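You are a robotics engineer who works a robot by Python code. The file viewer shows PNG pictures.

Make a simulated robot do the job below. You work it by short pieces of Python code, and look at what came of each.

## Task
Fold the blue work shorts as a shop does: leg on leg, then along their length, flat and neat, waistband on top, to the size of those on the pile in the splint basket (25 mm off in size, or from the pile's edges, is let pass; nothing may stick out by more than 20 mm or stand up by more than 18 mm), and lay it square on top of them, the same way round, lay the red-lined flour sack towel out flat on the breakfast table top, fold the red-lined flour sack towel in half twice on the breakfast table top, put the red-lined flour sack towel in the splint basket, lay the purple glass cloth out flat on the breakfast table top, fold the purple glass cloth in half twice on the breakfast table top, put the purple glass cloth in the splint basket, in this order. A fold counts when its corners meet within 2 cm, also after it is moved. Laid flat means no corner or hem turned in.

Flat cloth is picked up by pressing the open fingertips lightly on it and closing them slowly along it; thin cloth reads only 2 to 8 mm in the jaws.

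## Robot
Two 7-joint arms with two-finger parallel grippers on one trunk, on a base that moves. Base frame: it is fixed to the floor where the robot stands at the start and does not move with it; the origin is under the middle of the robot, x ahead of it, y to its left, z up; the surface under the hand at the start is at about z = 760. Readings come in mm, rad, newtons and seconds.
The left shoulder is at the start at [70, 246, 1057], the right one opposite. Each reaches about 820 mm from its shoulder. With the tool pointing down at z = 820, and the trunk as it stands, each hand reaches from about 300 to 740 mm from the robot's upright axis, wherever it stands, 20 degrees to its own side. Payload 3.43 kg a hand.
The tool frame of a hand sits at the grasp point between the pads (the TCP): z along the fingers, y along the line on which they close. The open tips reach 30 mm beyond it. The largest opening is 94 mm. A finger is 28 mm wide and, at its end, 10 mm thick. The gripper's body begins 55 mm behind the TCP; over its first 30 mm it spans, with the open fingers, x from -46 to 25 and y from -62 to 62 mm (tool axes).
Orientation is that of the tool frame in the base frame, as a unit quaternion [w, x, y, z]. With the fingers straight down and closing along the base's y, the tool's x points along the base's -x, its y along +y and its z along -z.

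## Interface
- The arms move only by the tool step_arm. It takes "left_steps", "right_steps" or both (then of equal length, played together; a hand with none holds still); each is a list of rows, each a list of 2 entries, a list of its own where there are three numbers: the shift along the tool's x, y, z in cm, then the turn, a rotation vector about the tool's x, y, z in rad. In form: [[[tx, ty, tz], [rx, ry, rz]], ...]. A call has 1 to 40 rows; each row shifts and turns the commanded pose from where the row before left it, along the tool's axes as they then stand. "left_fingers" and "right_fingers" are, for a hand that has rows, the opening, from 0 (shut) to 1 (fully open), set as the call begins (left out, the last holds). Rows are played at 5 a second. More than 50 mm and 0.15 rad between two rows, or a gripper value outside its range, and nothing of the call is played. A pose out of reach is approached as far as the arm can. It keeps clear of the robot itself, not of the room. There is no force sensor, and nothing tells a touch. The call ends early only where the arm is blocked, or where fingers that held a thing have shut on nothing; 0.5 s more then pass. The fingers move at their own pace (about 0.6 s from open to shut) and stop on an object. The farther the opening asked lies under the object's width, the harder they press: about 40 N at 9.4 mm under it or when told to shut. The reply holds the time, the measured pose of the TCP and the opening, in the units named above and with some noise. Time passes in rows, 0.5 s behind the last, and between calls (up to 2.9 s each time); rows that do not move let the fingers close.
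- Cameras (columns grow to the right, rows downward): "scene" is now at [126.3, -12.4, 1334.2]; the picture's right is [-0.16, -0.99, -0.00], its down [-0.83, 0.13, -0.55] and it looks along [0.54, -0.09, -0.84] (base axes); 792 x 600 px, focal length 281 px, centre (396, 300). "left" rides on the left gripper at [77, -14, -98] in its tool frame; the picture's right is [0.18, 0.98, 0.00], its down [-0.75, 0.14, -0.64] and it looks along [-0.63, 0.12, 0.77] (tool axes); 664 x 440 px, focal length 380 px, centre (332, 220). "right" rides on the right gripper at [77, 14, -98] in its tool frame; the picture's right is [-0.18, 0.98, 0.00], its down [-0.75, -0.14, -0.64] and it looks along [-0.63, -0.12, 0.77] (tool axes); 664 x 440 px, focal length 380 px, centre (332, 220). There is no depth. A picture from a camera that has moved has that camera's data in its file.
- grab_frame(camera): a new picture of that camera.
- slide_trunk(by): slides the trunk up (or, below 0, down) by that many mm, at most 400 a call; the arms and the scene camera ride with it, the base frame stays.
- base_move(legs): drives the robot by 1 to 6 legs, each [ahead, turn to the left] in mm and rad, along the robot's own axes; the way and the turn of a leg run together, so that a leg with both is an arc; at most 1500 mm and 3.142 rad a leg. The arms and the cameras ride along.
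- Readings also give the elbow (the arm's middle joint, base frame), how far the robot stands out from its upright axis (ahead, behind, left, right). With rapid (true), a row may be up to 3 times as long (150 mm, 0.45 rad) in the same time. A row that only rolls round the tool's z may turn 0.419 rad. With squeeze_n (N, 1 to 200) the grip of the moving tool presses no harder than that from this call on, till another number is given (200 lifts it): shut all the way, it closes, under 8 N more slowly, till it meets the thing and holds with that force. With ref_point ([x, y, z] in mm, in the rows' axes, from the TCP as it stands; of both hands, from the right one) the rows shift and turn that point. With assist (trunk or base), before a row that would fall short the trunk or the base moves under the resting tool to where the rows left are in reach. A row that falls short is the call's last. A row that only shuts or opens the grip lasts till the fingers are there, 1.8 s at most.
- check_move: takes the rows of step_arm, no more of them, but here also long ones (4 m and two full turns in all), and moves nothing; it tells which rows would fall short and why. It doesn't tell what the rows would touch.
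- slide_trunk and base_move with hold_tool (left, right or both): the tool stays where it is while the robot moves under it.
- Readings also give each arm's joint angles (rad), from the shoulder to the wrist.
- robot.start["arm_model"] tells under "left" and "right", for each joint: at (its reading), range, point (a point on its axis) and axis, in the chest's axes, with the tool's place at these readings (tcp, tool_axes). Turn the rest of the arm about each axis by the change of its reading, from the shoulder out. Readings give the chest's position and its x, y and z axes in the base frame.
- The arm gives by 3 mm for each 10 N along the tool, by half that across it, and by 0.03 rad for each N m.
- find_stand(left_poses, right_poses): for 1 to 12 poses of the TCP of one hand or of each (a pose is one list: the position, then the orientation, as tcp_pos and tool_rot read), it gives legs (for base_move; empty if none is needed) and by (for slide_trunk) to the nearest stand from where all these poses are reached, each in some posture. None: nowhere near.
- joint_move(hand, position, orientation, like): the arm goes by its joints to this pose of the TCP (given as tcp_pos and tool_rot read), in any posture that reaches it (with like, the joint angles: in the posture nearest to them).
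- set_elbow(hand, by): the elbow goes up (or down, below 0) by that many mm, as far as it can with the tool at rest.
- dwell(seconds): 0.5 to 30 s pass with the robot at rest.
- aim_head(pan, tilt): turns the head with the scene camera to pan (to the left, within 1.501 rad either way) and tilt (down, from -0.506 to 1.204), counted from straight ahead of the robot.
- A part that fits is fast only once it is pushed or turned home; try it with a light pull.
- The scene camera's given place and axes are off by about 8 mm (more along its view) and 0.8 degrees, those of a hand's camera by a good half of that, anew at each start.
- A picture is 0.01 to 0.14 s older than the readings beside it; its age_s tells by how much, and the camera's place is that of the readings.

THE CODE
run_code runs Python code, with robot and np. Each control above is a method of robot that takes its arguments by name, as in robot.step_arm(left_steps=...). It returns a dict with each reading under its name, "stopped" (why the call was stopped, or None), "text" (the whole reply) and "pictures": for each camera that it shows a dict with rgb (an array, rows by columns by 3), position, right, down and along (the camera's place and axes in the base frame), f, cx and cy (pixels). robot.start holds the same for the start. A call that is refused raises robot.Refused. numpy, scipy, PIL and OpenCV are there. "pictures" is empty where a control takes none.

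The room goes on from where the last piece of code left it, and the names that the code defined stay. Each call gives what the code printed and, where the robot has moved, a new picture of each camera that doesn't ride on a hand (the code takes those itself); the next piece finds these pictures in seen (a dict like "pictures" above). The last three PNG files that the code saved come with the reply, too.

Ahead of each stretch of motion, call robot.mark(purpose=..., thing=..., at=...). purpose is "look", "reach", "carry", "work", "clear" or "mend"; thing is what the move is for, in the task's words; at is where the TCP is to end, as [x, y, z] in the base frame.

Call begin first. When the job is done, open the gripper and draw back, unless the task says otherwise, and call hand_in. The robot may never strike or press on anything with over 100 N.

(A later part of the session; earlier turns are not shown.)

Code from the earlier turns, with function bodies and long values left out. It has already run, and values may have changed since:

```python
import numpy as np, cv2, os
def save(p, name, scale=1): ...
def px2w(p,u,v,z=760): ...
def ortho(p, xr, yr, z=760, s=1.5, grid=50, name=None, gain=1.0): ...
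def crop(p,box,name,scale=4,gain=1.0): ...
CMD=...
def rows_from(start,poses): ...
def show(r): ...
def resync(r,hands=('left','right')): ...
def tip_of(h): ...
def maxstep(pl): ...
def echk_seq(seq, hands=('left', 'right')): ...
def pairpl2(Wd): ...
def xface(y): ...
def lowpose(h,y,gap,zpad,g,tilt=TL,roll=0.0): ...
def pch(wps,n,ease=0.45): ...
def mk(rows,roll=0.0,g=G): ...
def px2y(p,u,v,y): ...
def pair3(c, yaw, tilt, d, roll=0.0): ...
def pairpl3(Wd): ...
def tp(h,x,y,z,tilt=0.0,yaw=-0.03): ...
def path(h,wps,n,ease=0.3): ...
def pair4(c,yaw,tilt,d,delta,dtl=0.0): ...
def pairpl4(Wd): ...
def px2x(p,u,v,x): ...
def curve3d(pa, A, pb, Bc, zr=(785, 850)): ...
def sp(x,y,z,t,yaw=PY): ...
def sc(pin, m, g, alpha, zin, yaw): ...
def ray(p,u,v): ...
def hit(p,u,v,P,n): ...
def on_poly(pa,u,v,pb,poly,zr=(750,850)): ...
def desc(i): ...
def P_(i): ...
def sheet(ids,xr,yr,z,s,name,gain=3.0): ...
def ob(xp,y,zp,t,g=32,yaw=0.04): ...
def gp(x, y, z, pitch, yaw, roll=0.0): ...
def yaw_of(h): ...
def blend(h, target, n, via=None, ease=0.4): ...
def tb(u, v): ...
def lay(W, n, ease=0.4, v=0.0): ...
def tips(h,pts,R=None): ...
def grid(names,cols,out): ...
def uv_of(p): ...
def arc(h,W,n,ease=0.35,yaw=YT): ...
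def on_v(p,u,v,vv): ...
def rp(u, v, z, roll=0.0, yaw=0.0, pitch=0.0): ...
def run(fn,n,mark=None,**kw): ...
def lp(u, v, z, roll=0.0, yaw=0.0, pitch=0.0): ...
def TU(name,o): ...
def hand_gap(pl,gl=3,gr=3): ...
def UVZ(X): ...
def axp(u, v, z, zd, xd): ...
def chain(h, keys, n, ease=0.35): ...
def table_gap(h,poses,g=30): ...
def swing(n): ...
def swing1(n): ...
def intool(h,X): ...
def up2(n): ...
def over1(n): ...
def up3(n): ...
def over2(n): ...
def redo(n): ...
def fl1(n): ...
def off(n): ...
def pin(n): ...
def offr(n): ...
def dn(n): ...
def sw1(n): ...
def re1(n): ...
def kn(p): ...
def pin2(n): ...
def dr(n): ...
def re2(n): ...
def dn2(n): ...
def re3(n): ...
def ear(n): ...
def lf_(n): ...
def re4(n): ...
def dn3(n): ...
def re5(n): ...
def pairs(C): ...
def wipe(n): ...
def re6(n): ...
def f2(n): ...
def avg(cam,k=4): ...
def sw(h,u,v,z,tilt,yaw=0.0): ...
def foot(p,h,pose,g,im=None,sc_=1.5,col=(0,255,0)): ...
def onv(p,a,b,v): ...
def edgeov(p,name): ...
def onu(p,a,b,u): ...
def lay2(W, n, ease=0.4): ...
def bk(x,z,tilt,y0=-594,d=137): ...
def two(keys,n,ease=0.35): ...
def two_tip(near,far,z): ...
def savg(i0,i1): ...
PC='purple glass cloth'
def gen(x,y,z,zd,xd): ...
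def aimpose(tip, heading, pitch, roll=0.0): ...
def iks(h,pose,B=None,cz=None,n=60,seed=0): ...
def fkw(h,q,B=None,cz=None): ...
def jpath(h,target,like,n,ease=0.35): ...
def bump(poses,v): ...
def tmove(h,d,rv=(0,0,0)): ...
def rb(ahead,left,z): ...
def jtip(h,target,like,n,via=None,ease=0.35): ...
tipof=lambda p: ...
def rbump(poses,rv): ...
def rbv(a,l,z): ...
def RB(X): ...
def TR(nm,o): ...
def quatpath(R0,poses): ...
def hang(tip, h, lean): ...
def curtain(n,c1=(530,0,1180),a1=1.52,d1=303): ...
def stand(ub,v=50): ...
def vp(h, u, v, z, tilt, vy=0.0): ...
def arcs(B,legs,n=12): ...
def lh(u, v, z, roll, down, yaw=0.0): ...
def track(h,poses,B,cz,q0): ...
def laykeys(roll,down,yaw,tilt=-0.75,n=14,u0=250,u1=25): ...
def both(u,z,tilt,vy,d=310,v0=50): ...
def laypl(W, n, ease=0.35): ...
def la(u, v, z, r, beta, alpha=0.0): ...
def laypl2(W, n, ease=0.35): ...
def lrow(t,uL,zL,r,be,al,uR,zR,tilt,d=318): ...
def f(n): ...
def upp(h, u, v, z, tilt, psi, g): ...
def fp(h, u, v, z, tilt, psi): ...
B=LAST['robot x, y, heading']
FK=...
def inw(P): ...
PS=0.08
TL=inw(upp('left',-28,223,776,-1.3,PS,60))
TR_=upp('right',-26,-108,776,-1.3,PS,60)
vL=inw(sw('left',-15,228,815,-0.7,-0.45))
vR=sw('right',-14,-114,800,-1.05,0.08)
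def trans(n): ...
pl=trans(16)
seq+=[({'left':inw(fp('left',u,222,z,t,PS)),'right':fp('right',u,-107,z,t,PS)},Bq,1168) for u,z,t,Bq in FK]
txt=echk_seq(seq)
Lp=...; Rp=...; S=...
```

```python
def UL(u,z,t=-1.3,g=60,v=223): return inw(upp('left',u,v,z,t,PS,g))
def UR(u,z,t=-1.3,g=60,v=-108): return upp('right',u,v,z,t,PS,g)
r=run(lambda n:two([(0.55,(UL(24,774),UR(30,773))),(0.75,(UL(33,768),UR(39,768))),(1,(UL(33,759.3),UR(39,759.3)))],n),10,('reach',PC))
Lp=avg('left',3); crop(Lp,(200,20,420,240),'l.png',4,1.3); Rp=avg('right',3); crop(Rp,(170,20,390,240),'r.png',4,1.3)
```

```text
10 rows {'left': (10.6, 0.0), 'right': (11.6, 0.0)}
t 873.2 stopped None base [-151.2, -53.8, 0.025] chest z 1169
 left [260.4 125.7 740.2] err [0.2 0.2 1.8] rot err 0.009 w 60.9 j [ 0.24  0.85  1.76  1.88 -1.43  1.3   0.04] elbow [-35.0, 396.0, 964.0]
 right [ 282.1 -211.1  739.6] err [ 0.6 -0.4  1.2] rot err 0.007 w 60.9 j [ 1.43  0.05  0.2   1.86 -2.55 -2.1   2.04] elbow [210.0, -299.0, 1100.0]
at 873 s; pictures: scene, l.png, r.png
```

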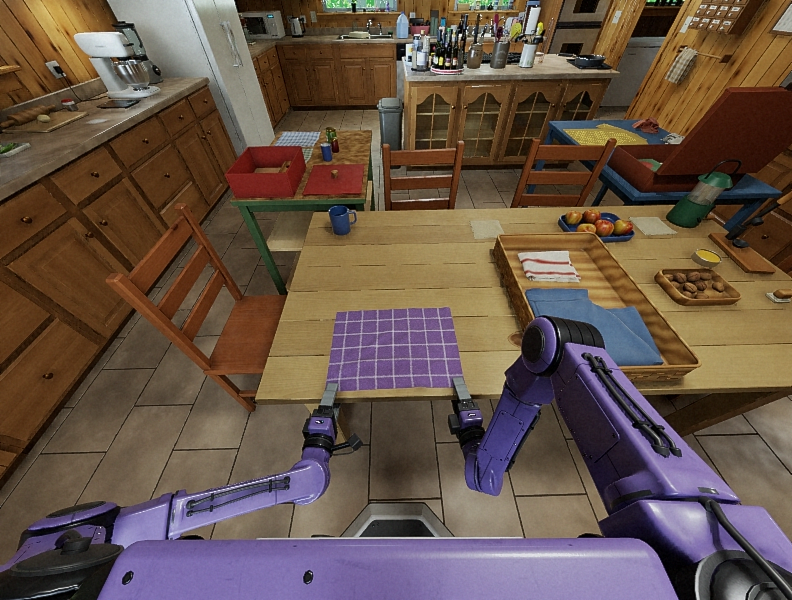

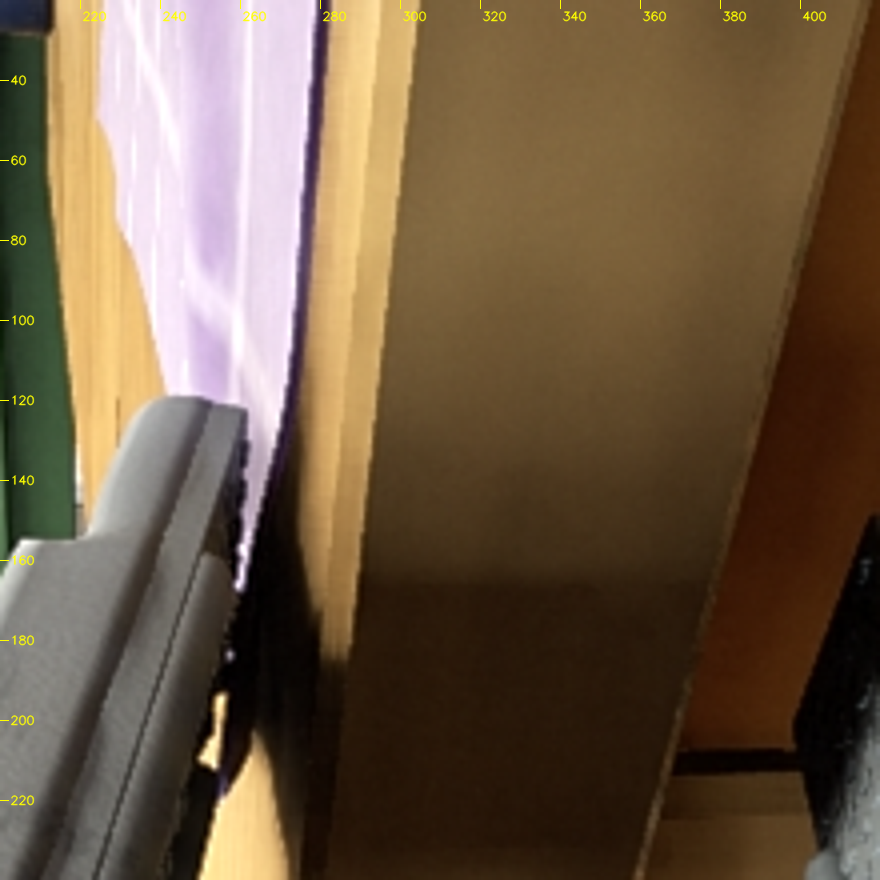

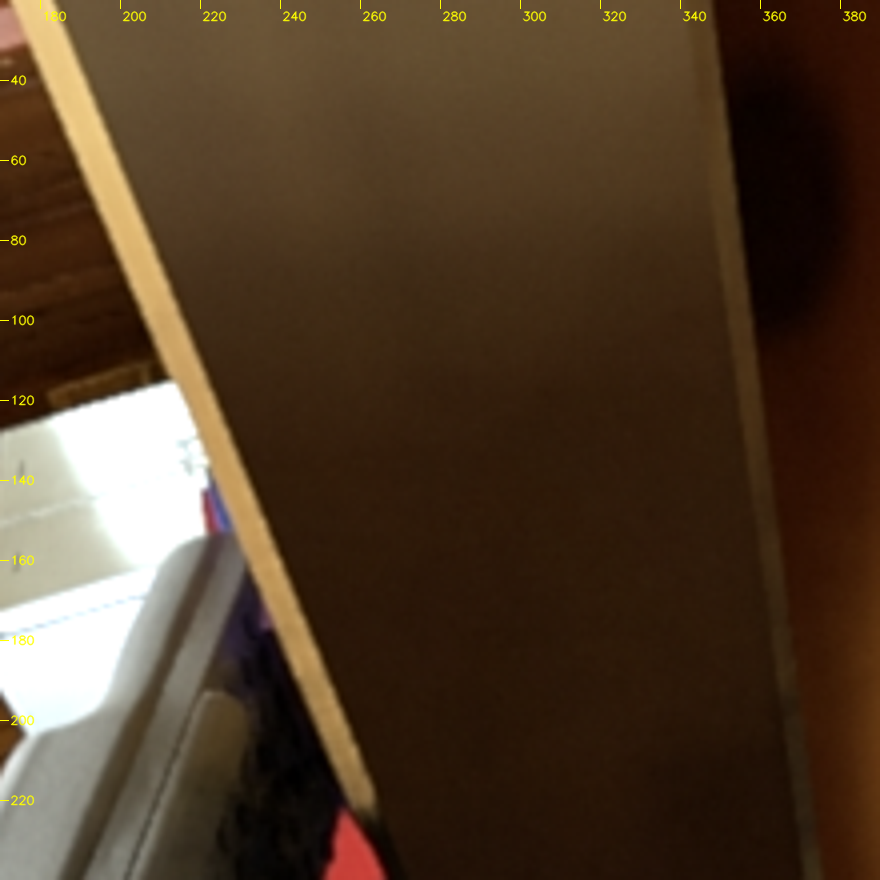

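```python
def SL(u,z,t=-1.46,v=223): return inw(fp('left',u,v,z,t,PS))
def SR(u,z,t=-1.46,v=-108): return fp('right',u,v,z,t,PS)
def f(n):
    a=two([(1,(UL(-2.5,759.3),UR(-2.5,759.1)))],9)
    out={}
    for h,T_ in (('left',SL(-5,758)),('right',SR(-5,758))):
        keep=CMD[h]; CMD[h]=a[h][-1]; out[h]=a[h]+blend(h,T_,n-9); CMD[h]=keep
    return out
pl=f(14); print([np.round([*uv_of(tipof(p)),tipof(p)[2]],1).tolist() for p in pl['right']])
r=run(f,14,('work',PC))
S=avg('scene',4); crop(S,(305,295,485,415),'c.png',6,1.3)
Lp=avg('left',3); crop(Lp,(230,20,450,260),'l.png',4,1.5); Rp=avg('right',3); crop(Rp,(210,20,430,260),'r.png',4,1.5)
```

```text
[[27.6, -108.6, 730.4], [23.3, -108.6, 730.4], [18.4, -108.6, 730.3], [13.0, -108.6, 730.3], [7.5, -108.6, 730.3], [2.1, -108.6, 730.3], [-2.8, -108.6, 730.2], [-7.1, -108.6, 730.2], [-10.5, -108.6, 730.2], [-9.6, -108.5, 734.6], [-8.4, -108.4, 740.7], [-7.1, -108.2, 747.5], [-5.9, -108.1, 753.6], [-5.0, -108.0, 758.0]]
14 rows {'left': (5.7, 0.039), 'right': (5.7, 0.039)}
t 876.7 stopped None base [-151.2, -53.8, 0.025] chest z 1168
 left [229.2 123.7 761.1] err [-0.1  0.1 -0.2] rot err 0.007 w 60.2 j [ 0.17  0.87  1.74  1.91 -1.71  1.45  0.06] elbow [-51.0, 399.0, 962.0]
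 right [ 245.9 -212.7  761.2] err [ 1.3 -0.9 -0.1] rot err 0.001 w 60.2 j [ 1.32  0.22  0.3   1.9  -2.53 -2.5   2.13] elbow [196.0, -344.0, 1069.0]
at 877 s; pictures: scene, c.png, l.png, r.png
```

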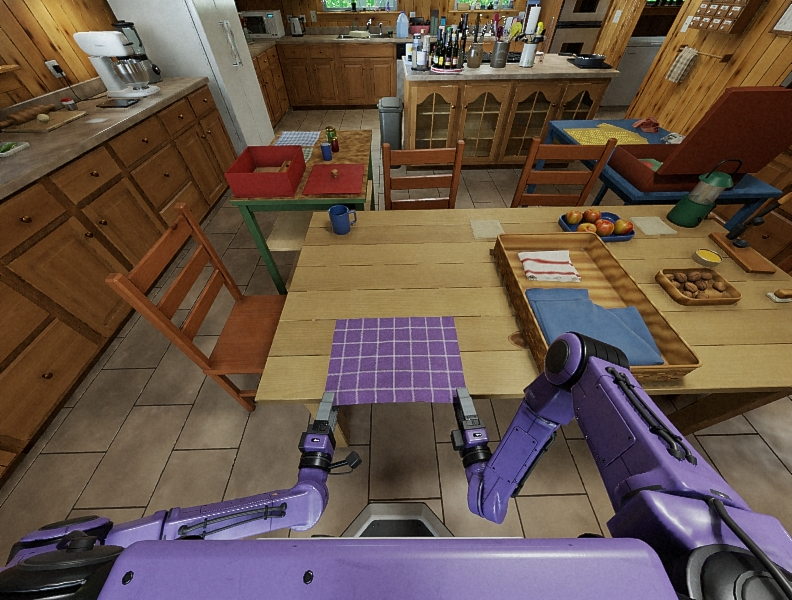

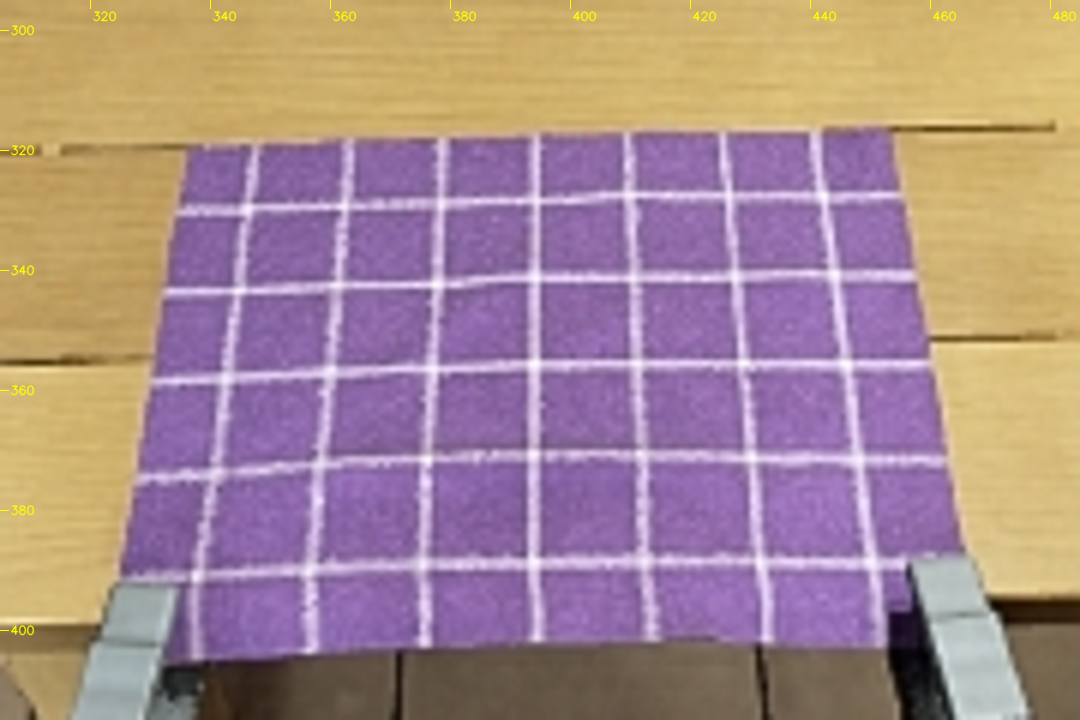

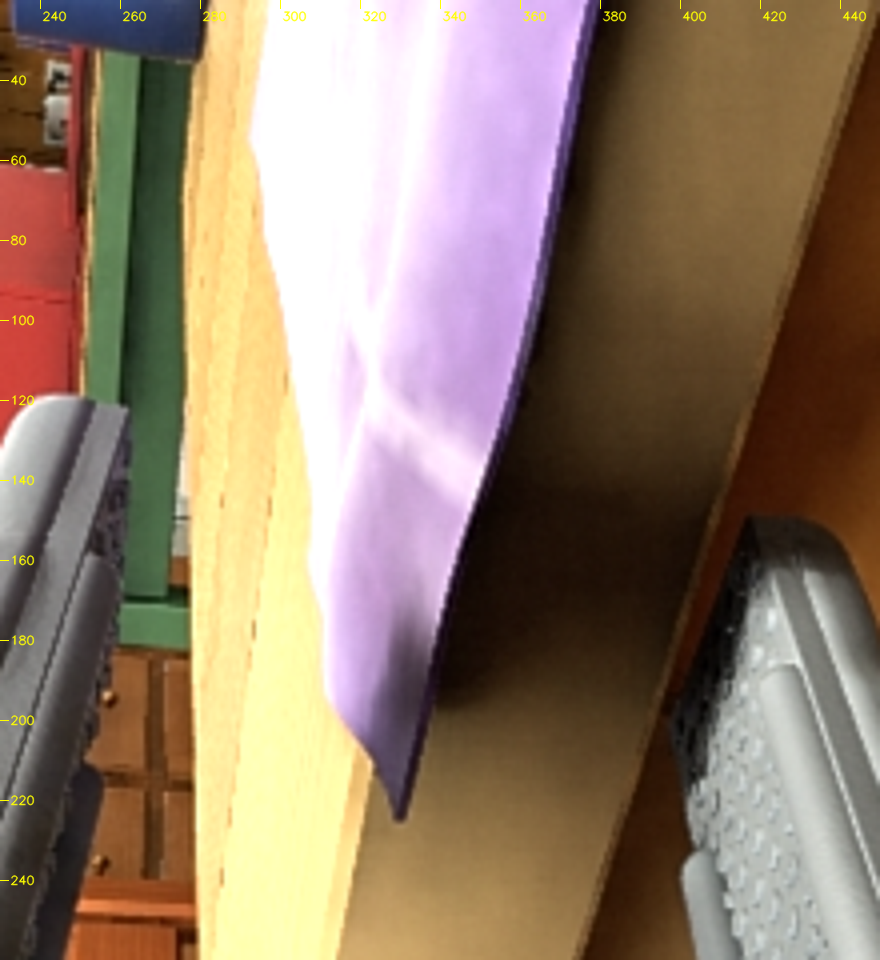

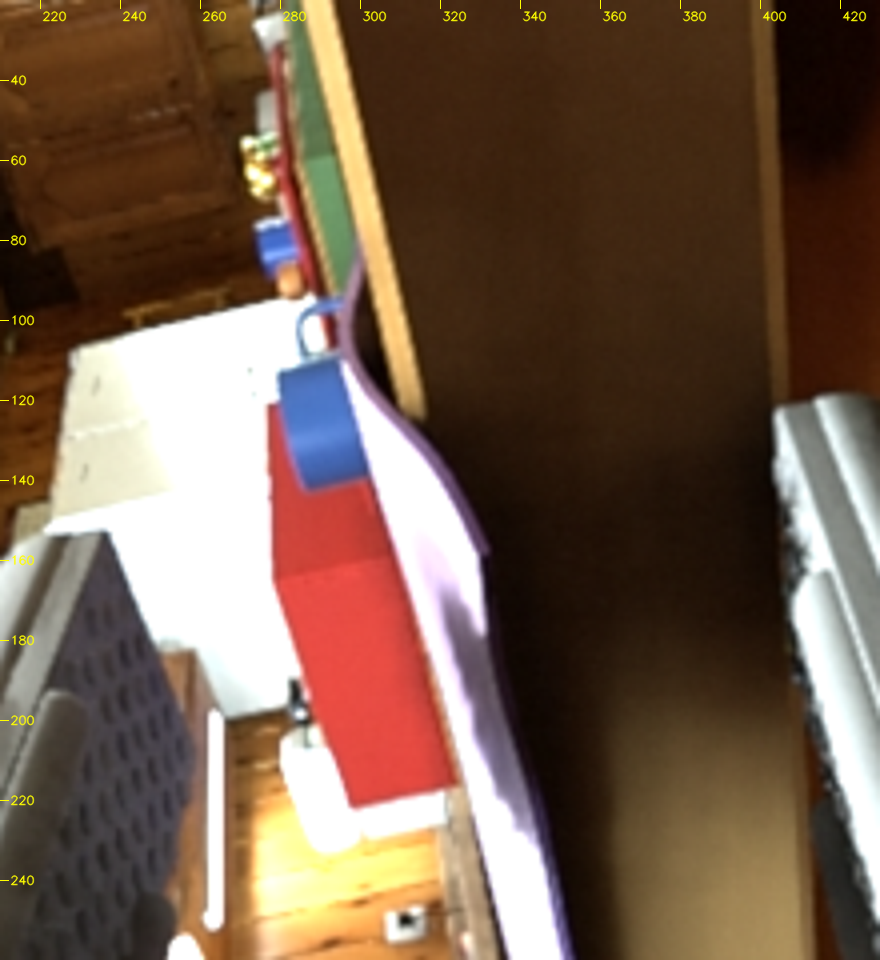

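```python
for nm,q,z in (('FL',(336.2,319.4),761),('FR',(453.3,316.2),761),('hemL',(334,405.4),759),('hemR',(452,402.8),757),('sideL',(324.8,391),762),('sideR',(464.7,386),764)): print(nm,np.round(uv_of(px2w(S,*q,z)),1))
X=TU('stripeL',[(S,338,405),(Lp,349,144)])
r=run(lambda n:{'left':blend('left',SL(-4,760.5),n),'right':blend('right',SR(-5,760.5),n)},8,('reach',PC),lf=0,rf=0,squeeze_n=30)
Lp=avg('left',3); crop(Lp,(230,60,450,260),'l.png',4,1.5); Rp=avg('right',3); crop(Rp,(210,60,430,260),'r.png',4,1.5)
```

```text
FL [253.6 242.5]
FR [ 257.  -131.7]
hemL [-20.5 215. ]
hemR [-19.7 -86.3]
sideL [ 16.8 243.3]
sideR [  21.4 -125.1]
stripeL [-20.  205.5 758.9] [0.6 0.6]
8 rows {'left': (0.4, 0.0), 'right': (0.4, 0.0)}
t 880.0 stopped None base [-151.2, -53.8, 0.025] chest z 1168
 left [229.7 123.9 764.3] err [-0.6  0.3  0.5] rot err 0.007 w 2.0 j [ 0.18  0.87  1.74  1.92 -1.71  1.45  0.05] elbow [-51.0, 400.0, 964.0]
 right [ 245.3 -212.   763.6] err [ 0.7 -0.2 -0.2] rot err 0.007 w 2.0 j [ 1.32  0.22  0.3   1.91 -2.53 -2.51  2.13] elbow [196.0, -345.0, 1069.0]
at 880 s; pictures: scene, l.png, r.png
```

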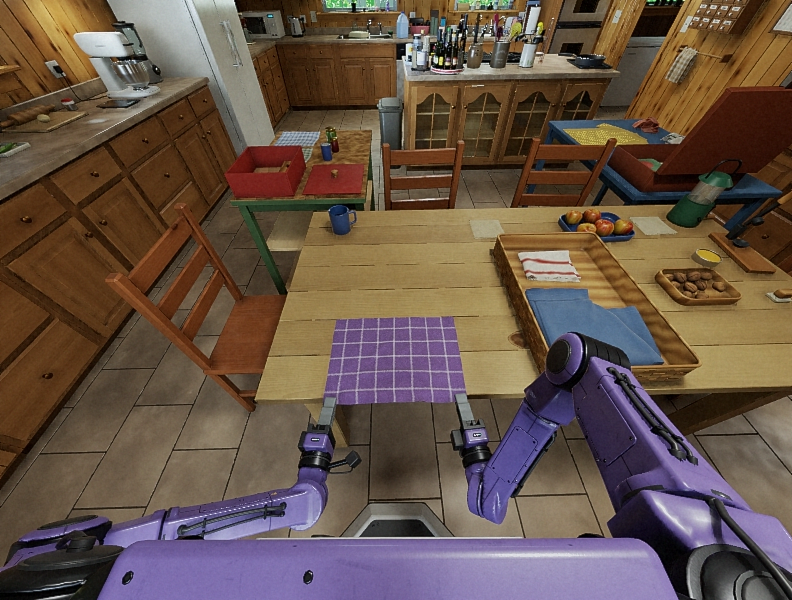

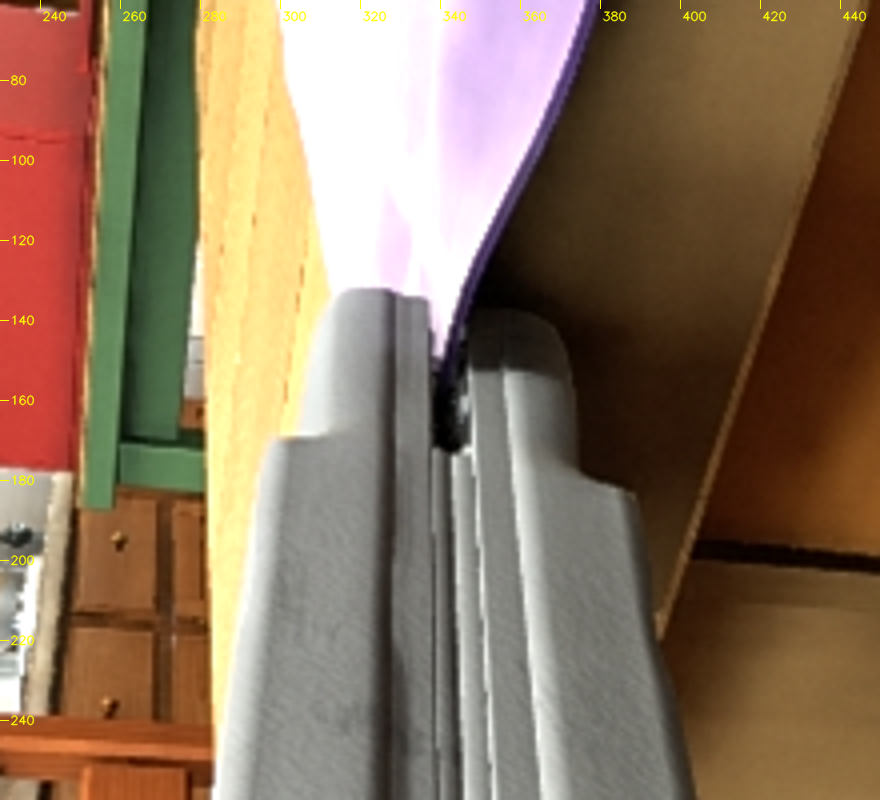

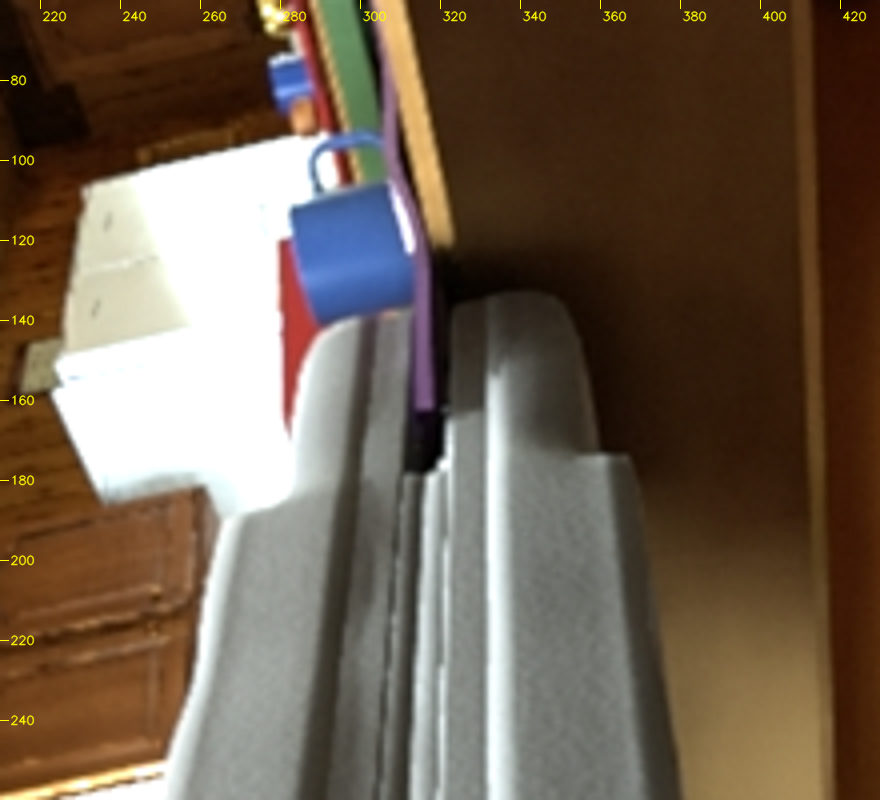

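```python
def fold_pl(W,n,ease=0.35):
    # rows: t,uL,uR,z,tilt,vL,vR
    W=pch(W,n,ease); return {'left':[SL(w[0],w[2],w[3],w[4]) for w in W],'right':[SR(w[1],w[2],w[3],w[5]) for w in W]}
WA=[(0,-4,-5,760.5,-1.46,223,-108),(0.14,-2.5,-3,775,-1.36,223,-108),(0.32,8,8,794,-1.15,223,-108),(0.66,29,29,820,-0.72,222.7,-108.3),(1,46,46,833,-0.3,222.5,-108.5)]
pl=fold_pl(WA,14); print(table_gap('left',pl['left'],2),table_gap('right',pl['right'],2),[table_gap('right',[p],2) for p in pl['right'][:5]])
B2=[B[0]+112*np.cos(B[2]),B[1]+112*np.sin(B[2]),B[2]]
seq=[({h:pl[h][i] for h in pl},B,1168) for i in range(14)]
WB=[(0,158,158,833,-0.3,220,-111),(0.35,190,191,813,0.05,221,-110),(0.7,217,219,793,0.35,222,-109),(1,235,238,779,0.52,222,-109)]
p2=fold_pl(WB,10); seq+=[({h:p2[h][i] for h in p2},B2,1168) for i in range(10)]
txt=echk_seq(seq); print(txt)
if 'every row' in txt:
    r=run(lambda n:fold_pl(WA,n),14,('work',PC))
    S=avg('scene',3); crop(S,(305,295,485,415),'c.png',6,1.3); Rp=avg('right',2); save(Rp,'r.png')
```

```text
3.9 4.8 [4.8, 5.1, 10.5, 18.4, 26.5]
every row is in reach
14 rows {'left': (12.4, 0.109), 'right': (12.5, 0.109)}
t 883.4 stopped None base [-151.2, -53.8, 0.025] chest z 1168
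 left [301.1 126.  861.5] err [-0.1 -0.3 -0.1] rot err 0.007 w 2.0 j [ 0.77  0.92  2.04  2.12  0.33  1.71 -1.02] elbow [55.0, 414.0, 1037.0]
 right [ 317.3 -209.5  861.1] err [ 0.9 -0.4 -0.5] rot err 0.005 w 2.0 j [ 2.37 -0.06  0.15  2.1  -2.67 -0.04  1.22] elbow [148.0, -268.0, 1355.0]
at 883 s; pictures: scene, c.png, r.png
```

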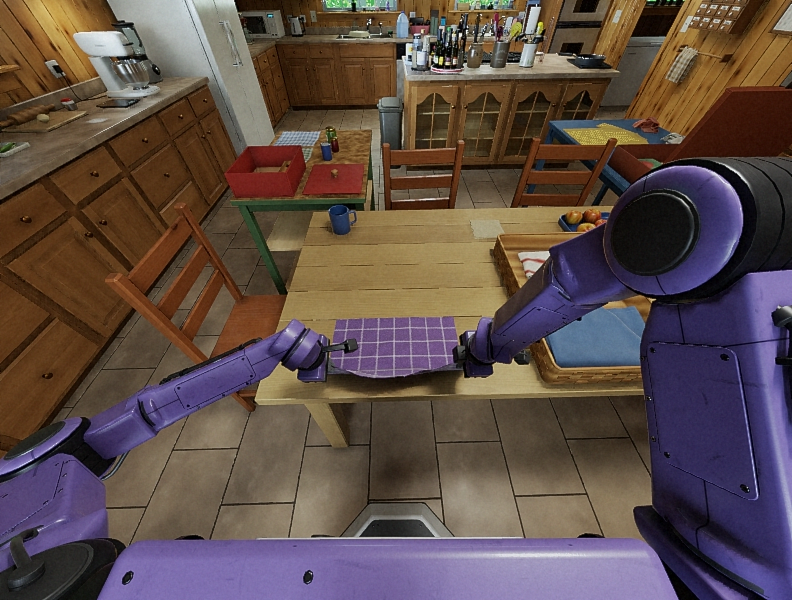

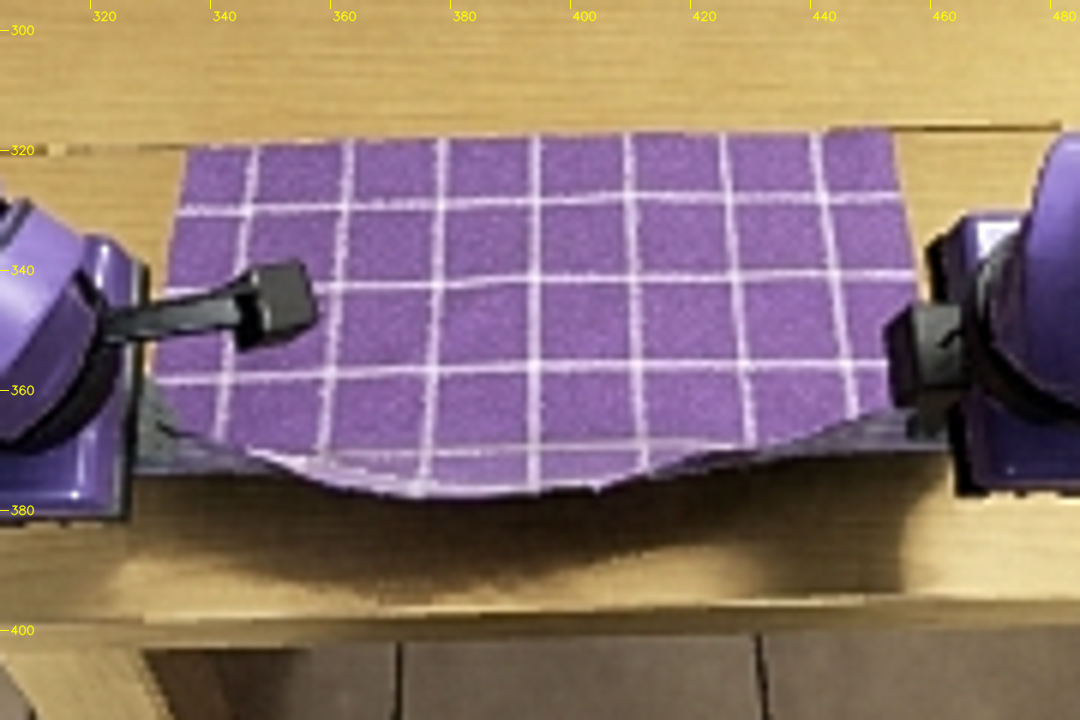

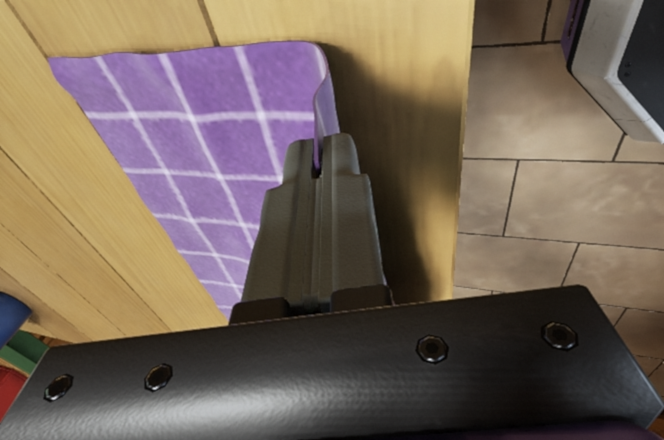

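```python
r=run(lambda n:fold_pl([(0,46,46,833,-0.3,222.5,-108.5),(1,62,62,826,-0.12,226,-111)],n),4,('work',PC))
S=avg('scene',3); crop(S,(305,295,485,415),'c.png',6,1.3)
```

```text
4 rows {'left': (6.4, 0.052), 'right': (6.4, 0.052)}
t 884.9 stopped None base [-151.2, -53.8, 0.025] chest z 1168
 left [322.3 130.3 855.8] err [ 0.1 -0.5  0.1] rot err 0.004 w 2.0 j [ 0.86  0.84  2.03  1.92  0.48  1.8  -1.17] elbow [79.0, 398.0, 1038.0]
 right [ 339.  -211.3  855.2] err [ 1.2 -0.7 -0.5] rot err 0.001 w 2.0 j [ 2.31 -0.24  0.03  1.89 -2.61  0.38  1.05] elbow [152.0, -222.0, 1336.0]
at 885 s; pictures: scene, c.png
```

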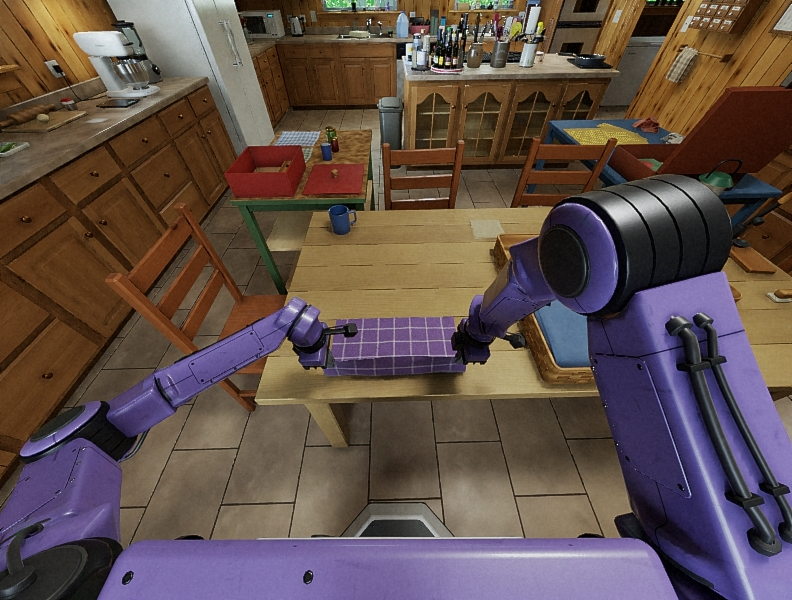

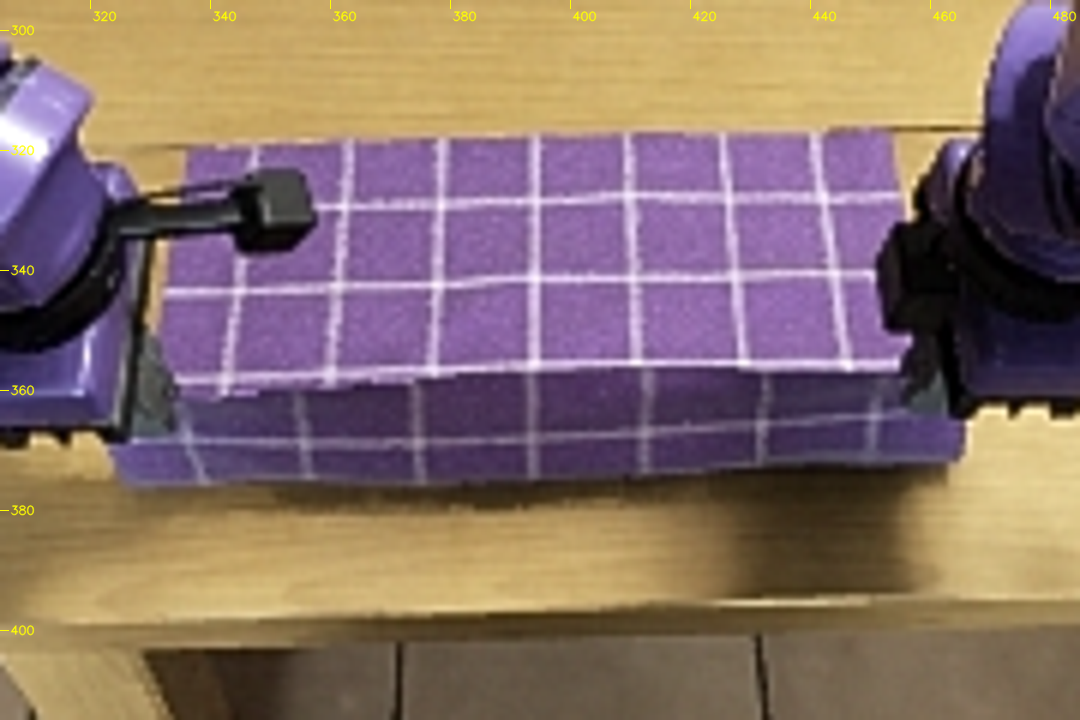

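```python
robot.mark(purpose='work',thing=PC,at=[*map(float,np.round(CMD['right'][0]+[110,3,0]))])
r=robot.base_move(legs=[[110.0,0.0]]); LAST=r; resync(r); show(r); Bh=r['robot x, y, heading'][2]
for h in ('left','right'): print(h,np.round([*uv_of(tip_of(h)),tip_of(h)[2]],1))
S=avg('scene',4); ortho(S,(280,600),(-290,230),z=762,s=2.2,name='o.png',gain=1.2)
Lp=avg('left',3); save(Lp,'l.png'); Rp=avg('right',3); save(Rp,'r.png')
```

```text
t 887.2 stopped None base [-35.8, -47.3, 0.025] chest z 1168
 left [434.3 132.2 855.9] err [0. 0. 0.] rot err 0.000 w 2.0 j [ 0.86  0.84  2.03  1.92  0.49  1.81 -1.17] elbow [192.0, 400.0, 1038.0]
 right [ 450.1 -209.3  855.3] err [0. 0. 0.] rot err 0.000 w 2.0 j [ 2.31 -0.24  0.03  1.89 -2.61  0.38  1.05] elbow [264.0, -220.0, 1336.0]
left [174.  222.3 826.2]
right [ 174.4 -114.9  825.6]
at 887 s; pictures: scene, o.png, l.png, r.png
```

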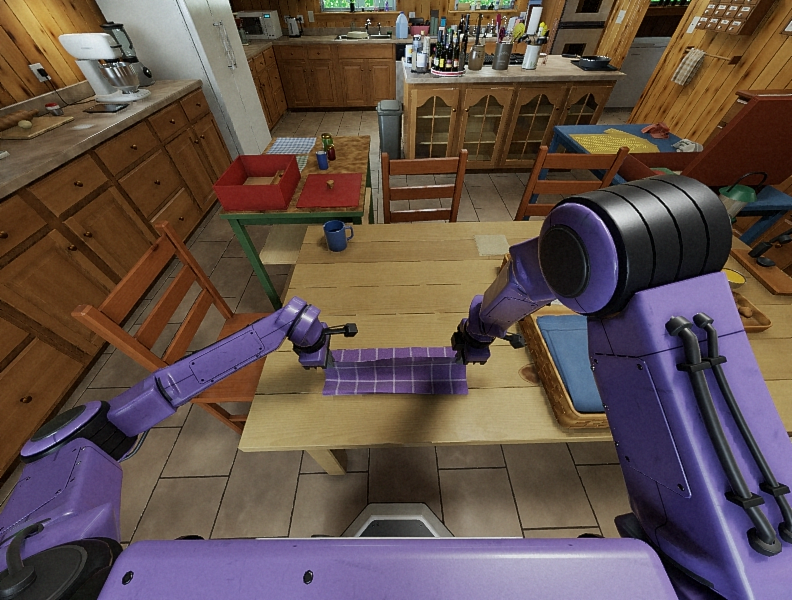

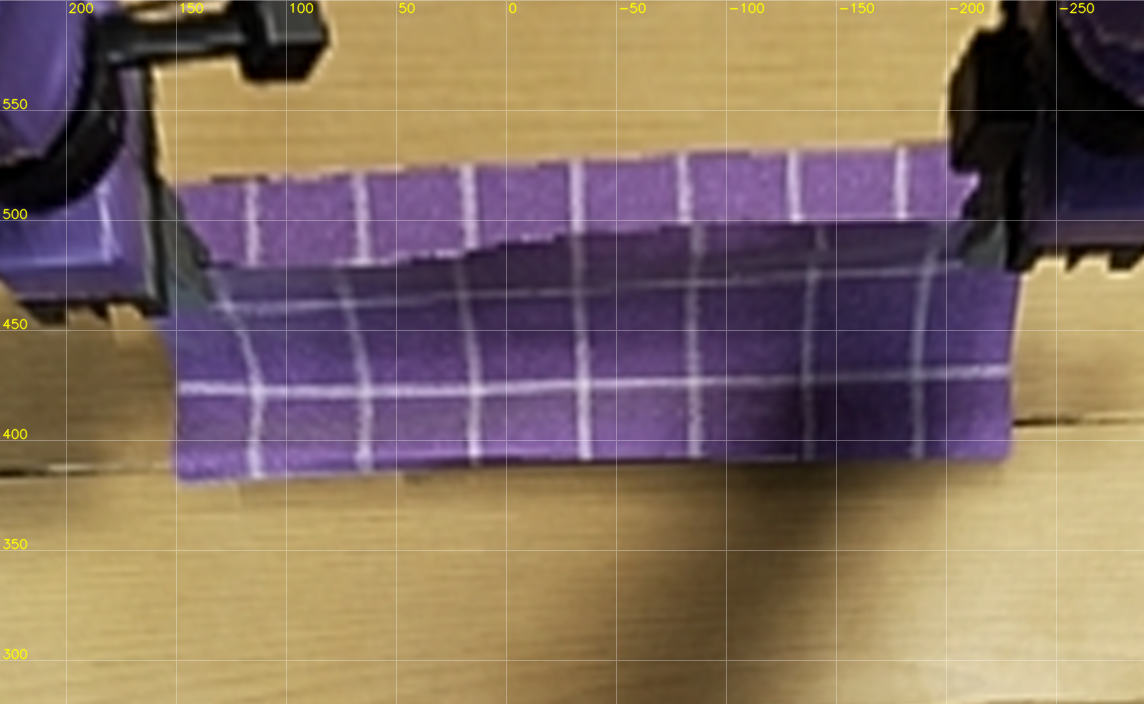

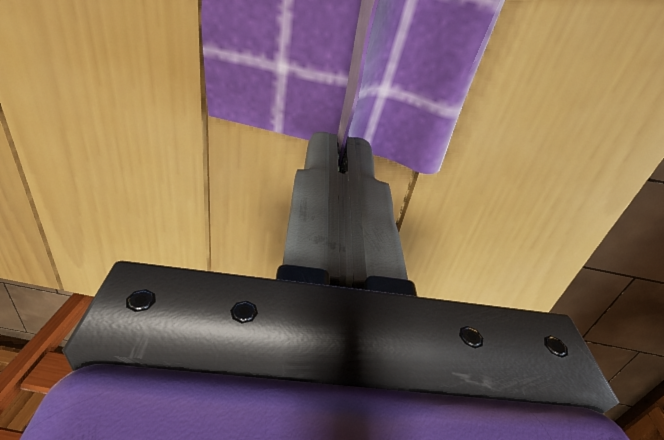

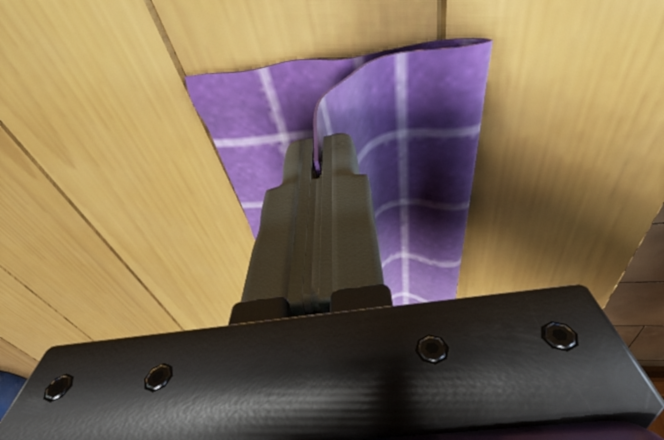

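```python
print('FL',np.round(uv_of(px2w(Lp,207,116,762)),1),'FR',np.round(uv_of(px2w(Rp,186,75.5,763)),1))
print('foldL',np.round(uv_of(px2w(Lp,440,171,767)),1),'foldR',np.round(uv_of(px2w(Rp,491,39,767)),1))
print('sideL',np.round(uv_of(px2w(Lp,280,131,762)),1),'sideR',np.round(uv_of(px2w(Rp,330,58,762)),1))
# stripes at the far hem and on the held hem (scene)
for q in [(350,349),(443,347.3)]: print(np.round(uv_of(px2w(S,*q,762)),1))
print(np.round(uv_of(LAST['robot x, y, heading'][:2])))
```

```text
FL [253.3 240.5] FR [ 251.1 -133.9]
foldL [117.6 242.2] foldR [ 108.6 -132.7]
sideL [210.9 240.4] sideR [ 178.1 -132.2]
[255.3 185. ]
[254. -87.]
[-307.   67.]
at 887 s; pictures: none, as the robot has not moved
```

```python
WB=[(0,174,174.4,826,-0.12,222.3,-114.9),(0.4,199,199,808,0.2,221.8,-114.8),(0.75,222,222,790,0.45,221.3,-114.8),(1,235,235,777,0.58,221,-114.8)]
r=run(lambda n:fold_pl(WB,n),10,('work',PC))
S=avg('scene',4); ortho(S,(340,600),(-290,230),z=762,s=2.2,name='o.png',gain=1.2)
Lp=avg('left',3); save(Lp,'l.png'); Rp=avg('right',3); save(Rp,'r.png')
```

```text
NOT RUN: right hand would fall short: row 10 (row 10: joint 5 at its end (1 is at the shoulder); short by 6.0 mm and 0.035 rad; the last pose is in reach with the trunk moved by -50.0 mm; with assist the robot looks for a place from which the rows are in reach)
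at 887 s; pictures: scene, o.png, l.png, r.png
```

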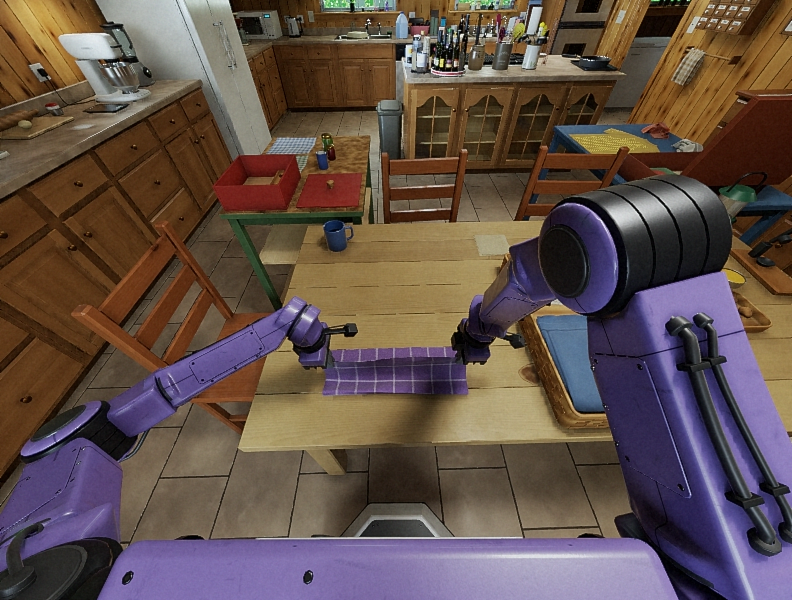

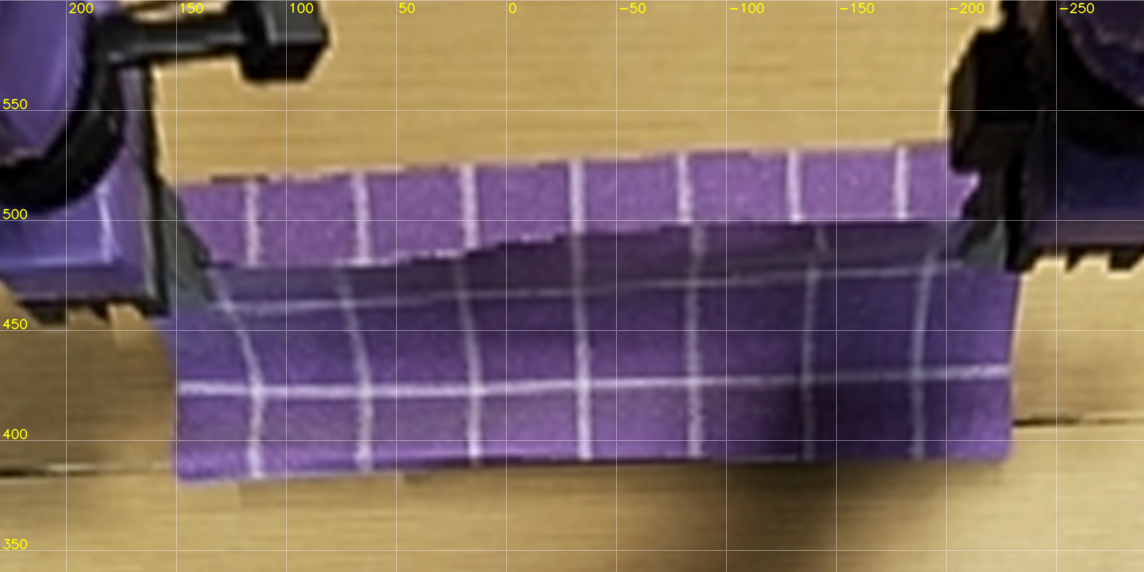

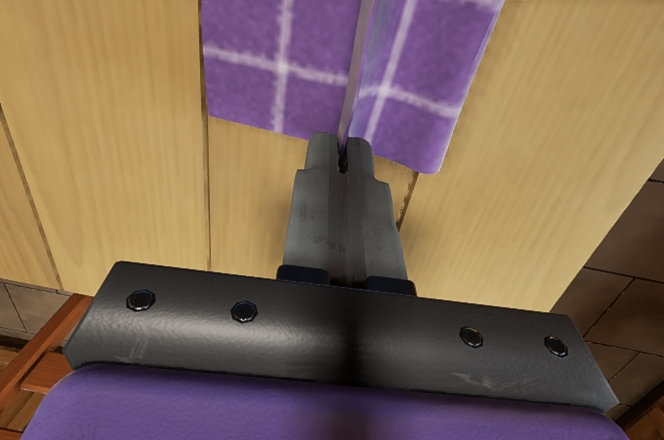

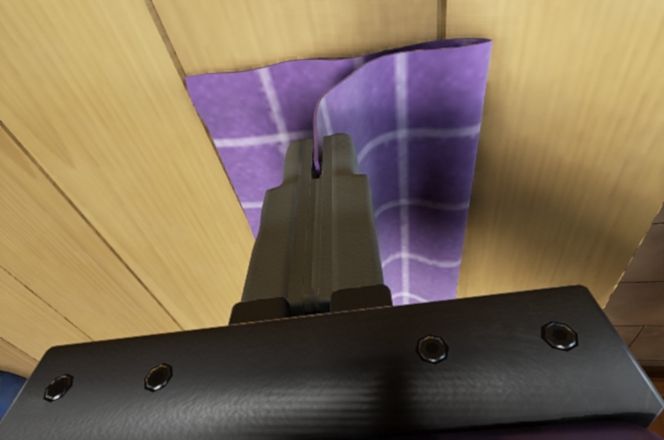

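```python
for te in (0.52,0.48,0.44):
    WB=[(0,174,174.4,826,-0.12,222.3,-114.9),(0.4,199,199,808,0.18,221.8,-114.8),(0.75,222,222,790,0.39,221.3,-114.8),(1,235,235,777,te,221,-114.8)]
    pl=fold_pl(WB,10); ex_={'left':[SL(247,793,te-0.05,221),SL(258,815,te-0.18,221)],'right':[SR(247,793,te-0.05,-115),SR(258,815,te-0.18,-115)]}
    txt=robot.check_move(**{h+'_steps':rows_from(CMD[h],pl[h]+ex_[h]) for h in pl})['text']; print(te,txt[:160])
    if 'every row' in txt: break
if 'every row' in txt:
    r=run(lambda n:fold_pl(WB,n),10,('work',PC))
    S=avg('scene',4); ortho(S,(340,600),(-290,230),z=762,s=2.2,name='o.png',gain=1.2)
    Lp=avg('left',3); save(Lp,'l.png'); Rp=avg('right',3); save(Rp,'r.png')
```

```text
0.52 every row is in reach
10 rows {'left': (12.2, 0.079), 'right': (12.2, 0.079)}
t 890.2 stopped None base [-35.8, -47.3, 0.025] chest z 1168
 left [514.4 134.3 802.6] err [ 0.7 -0.2 -0.3] rot err 0.005 w 2.0 j [ 1.19  0.2   1.74  0.56  0.79  2.18 -1.95] elbow [296.0, 234.0, 1064.0]
 right [ 529.9 -206.   801.6] err [ 0.7 -0.3 -1.3] rot err 0.005 w 2.0 j [ 1.36 -0.24 -0.86  0.33 -2.88  2.05  0.84] elbow [313.0, -241.0, 1088.0]
at 890 s; pictures: scene, o.png, l.png, r.png
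```

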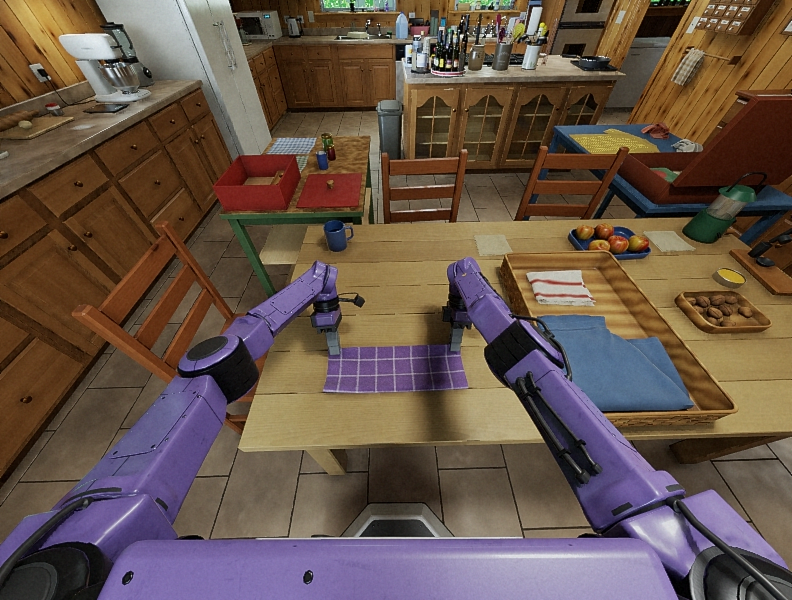

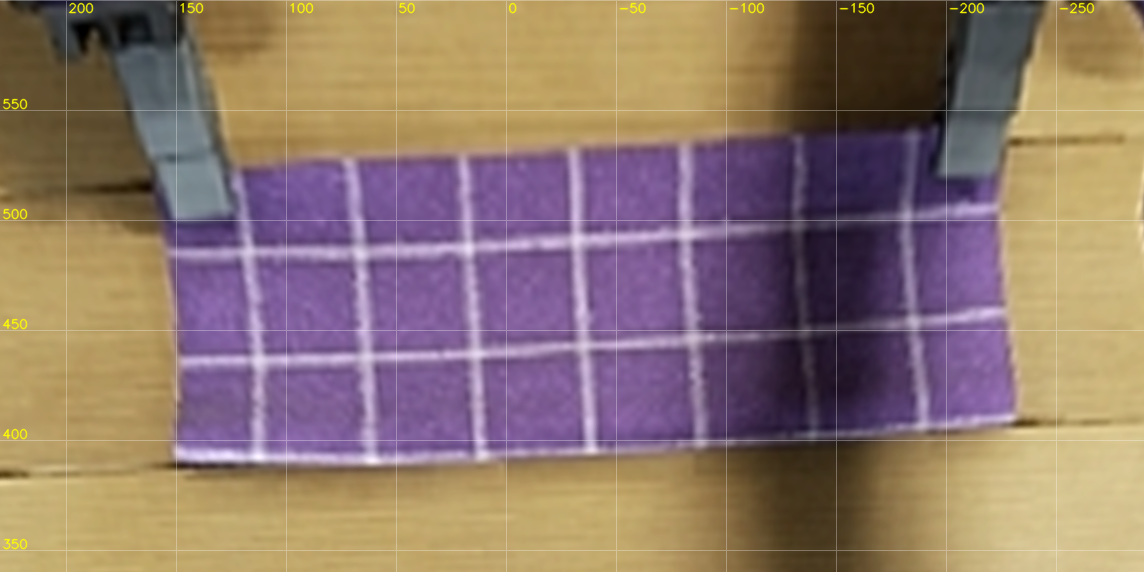

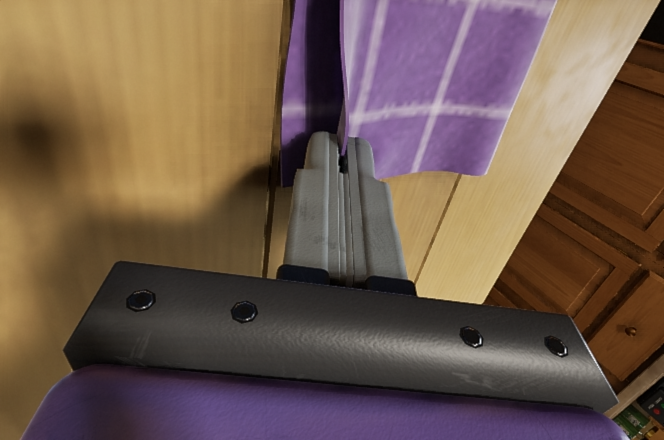

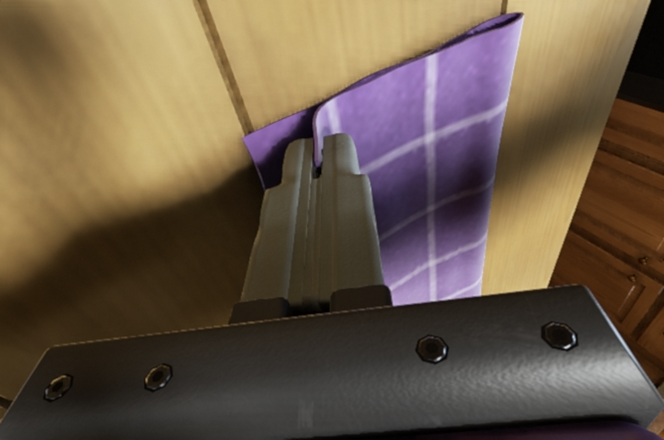

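```python
print('FL',np.round(uv_of(px2w(Lp,281,187,762)),1),'FR',np.round(uv_of(px2w(Rp,244,135,763)),1))
print('foldL',np.round(uv_of(px2w(Lp,486,175,767)),1),'foldR',np.round(uv_of(px2w(Rp,522,14,767)),1))
def f(n):
    p=fold_pl([(0,235,235,777,0.52,221,-114.8),(0.45,247,247,793,0.47,221,-115),(1,256,256,822,0.3,221,-115)],n-2)
    return {h:[CMD[h]]*2+p[h] for h in p}
r=run(f,8,('clear',PC),lf=0.2,rf=0.2)
S=avg('scene',4); ortho(S,(340,600),(-290,230),z=762,s=2.2,name='o.png',gain=1.2)
Lp=avg('left',3); save(Lp,'l.png'); Rp=avg('right',3); save(Rp,'r.png')
```

```text
FL [251.6 237.8] FR [ 257.4 -134.8]
foldL [114. 247.] foldR [ 125.4 -135.1]
8 rows {'left': (10.3, 0.059), 'right': (10.3, 0.059)}
t 893.4 stopped None base [-35.8, -47.3, 0.025] chest z 1169
 left [529.5 135.5 850. ] err [ 0.8  0.3 -0.6] rot err 0.003 w 19.0 j [ 1.2   0.42  1.83  1.    0.76  2.07 -1.7 ] elbow [284.0, 296.0, 1075.0]
 right [ 544.9 -205.5  849.7] err [ 0.7 -0.3 -0.9] rot err 0.006 w 19.0 j [ 1.74 -0.4  -0.58  0.92 -2.81  1.58  0.89] elbow [308.9, -189.0, 1191.0]
at 893 s; pictures: scene, o.png, l.png, r.png
```

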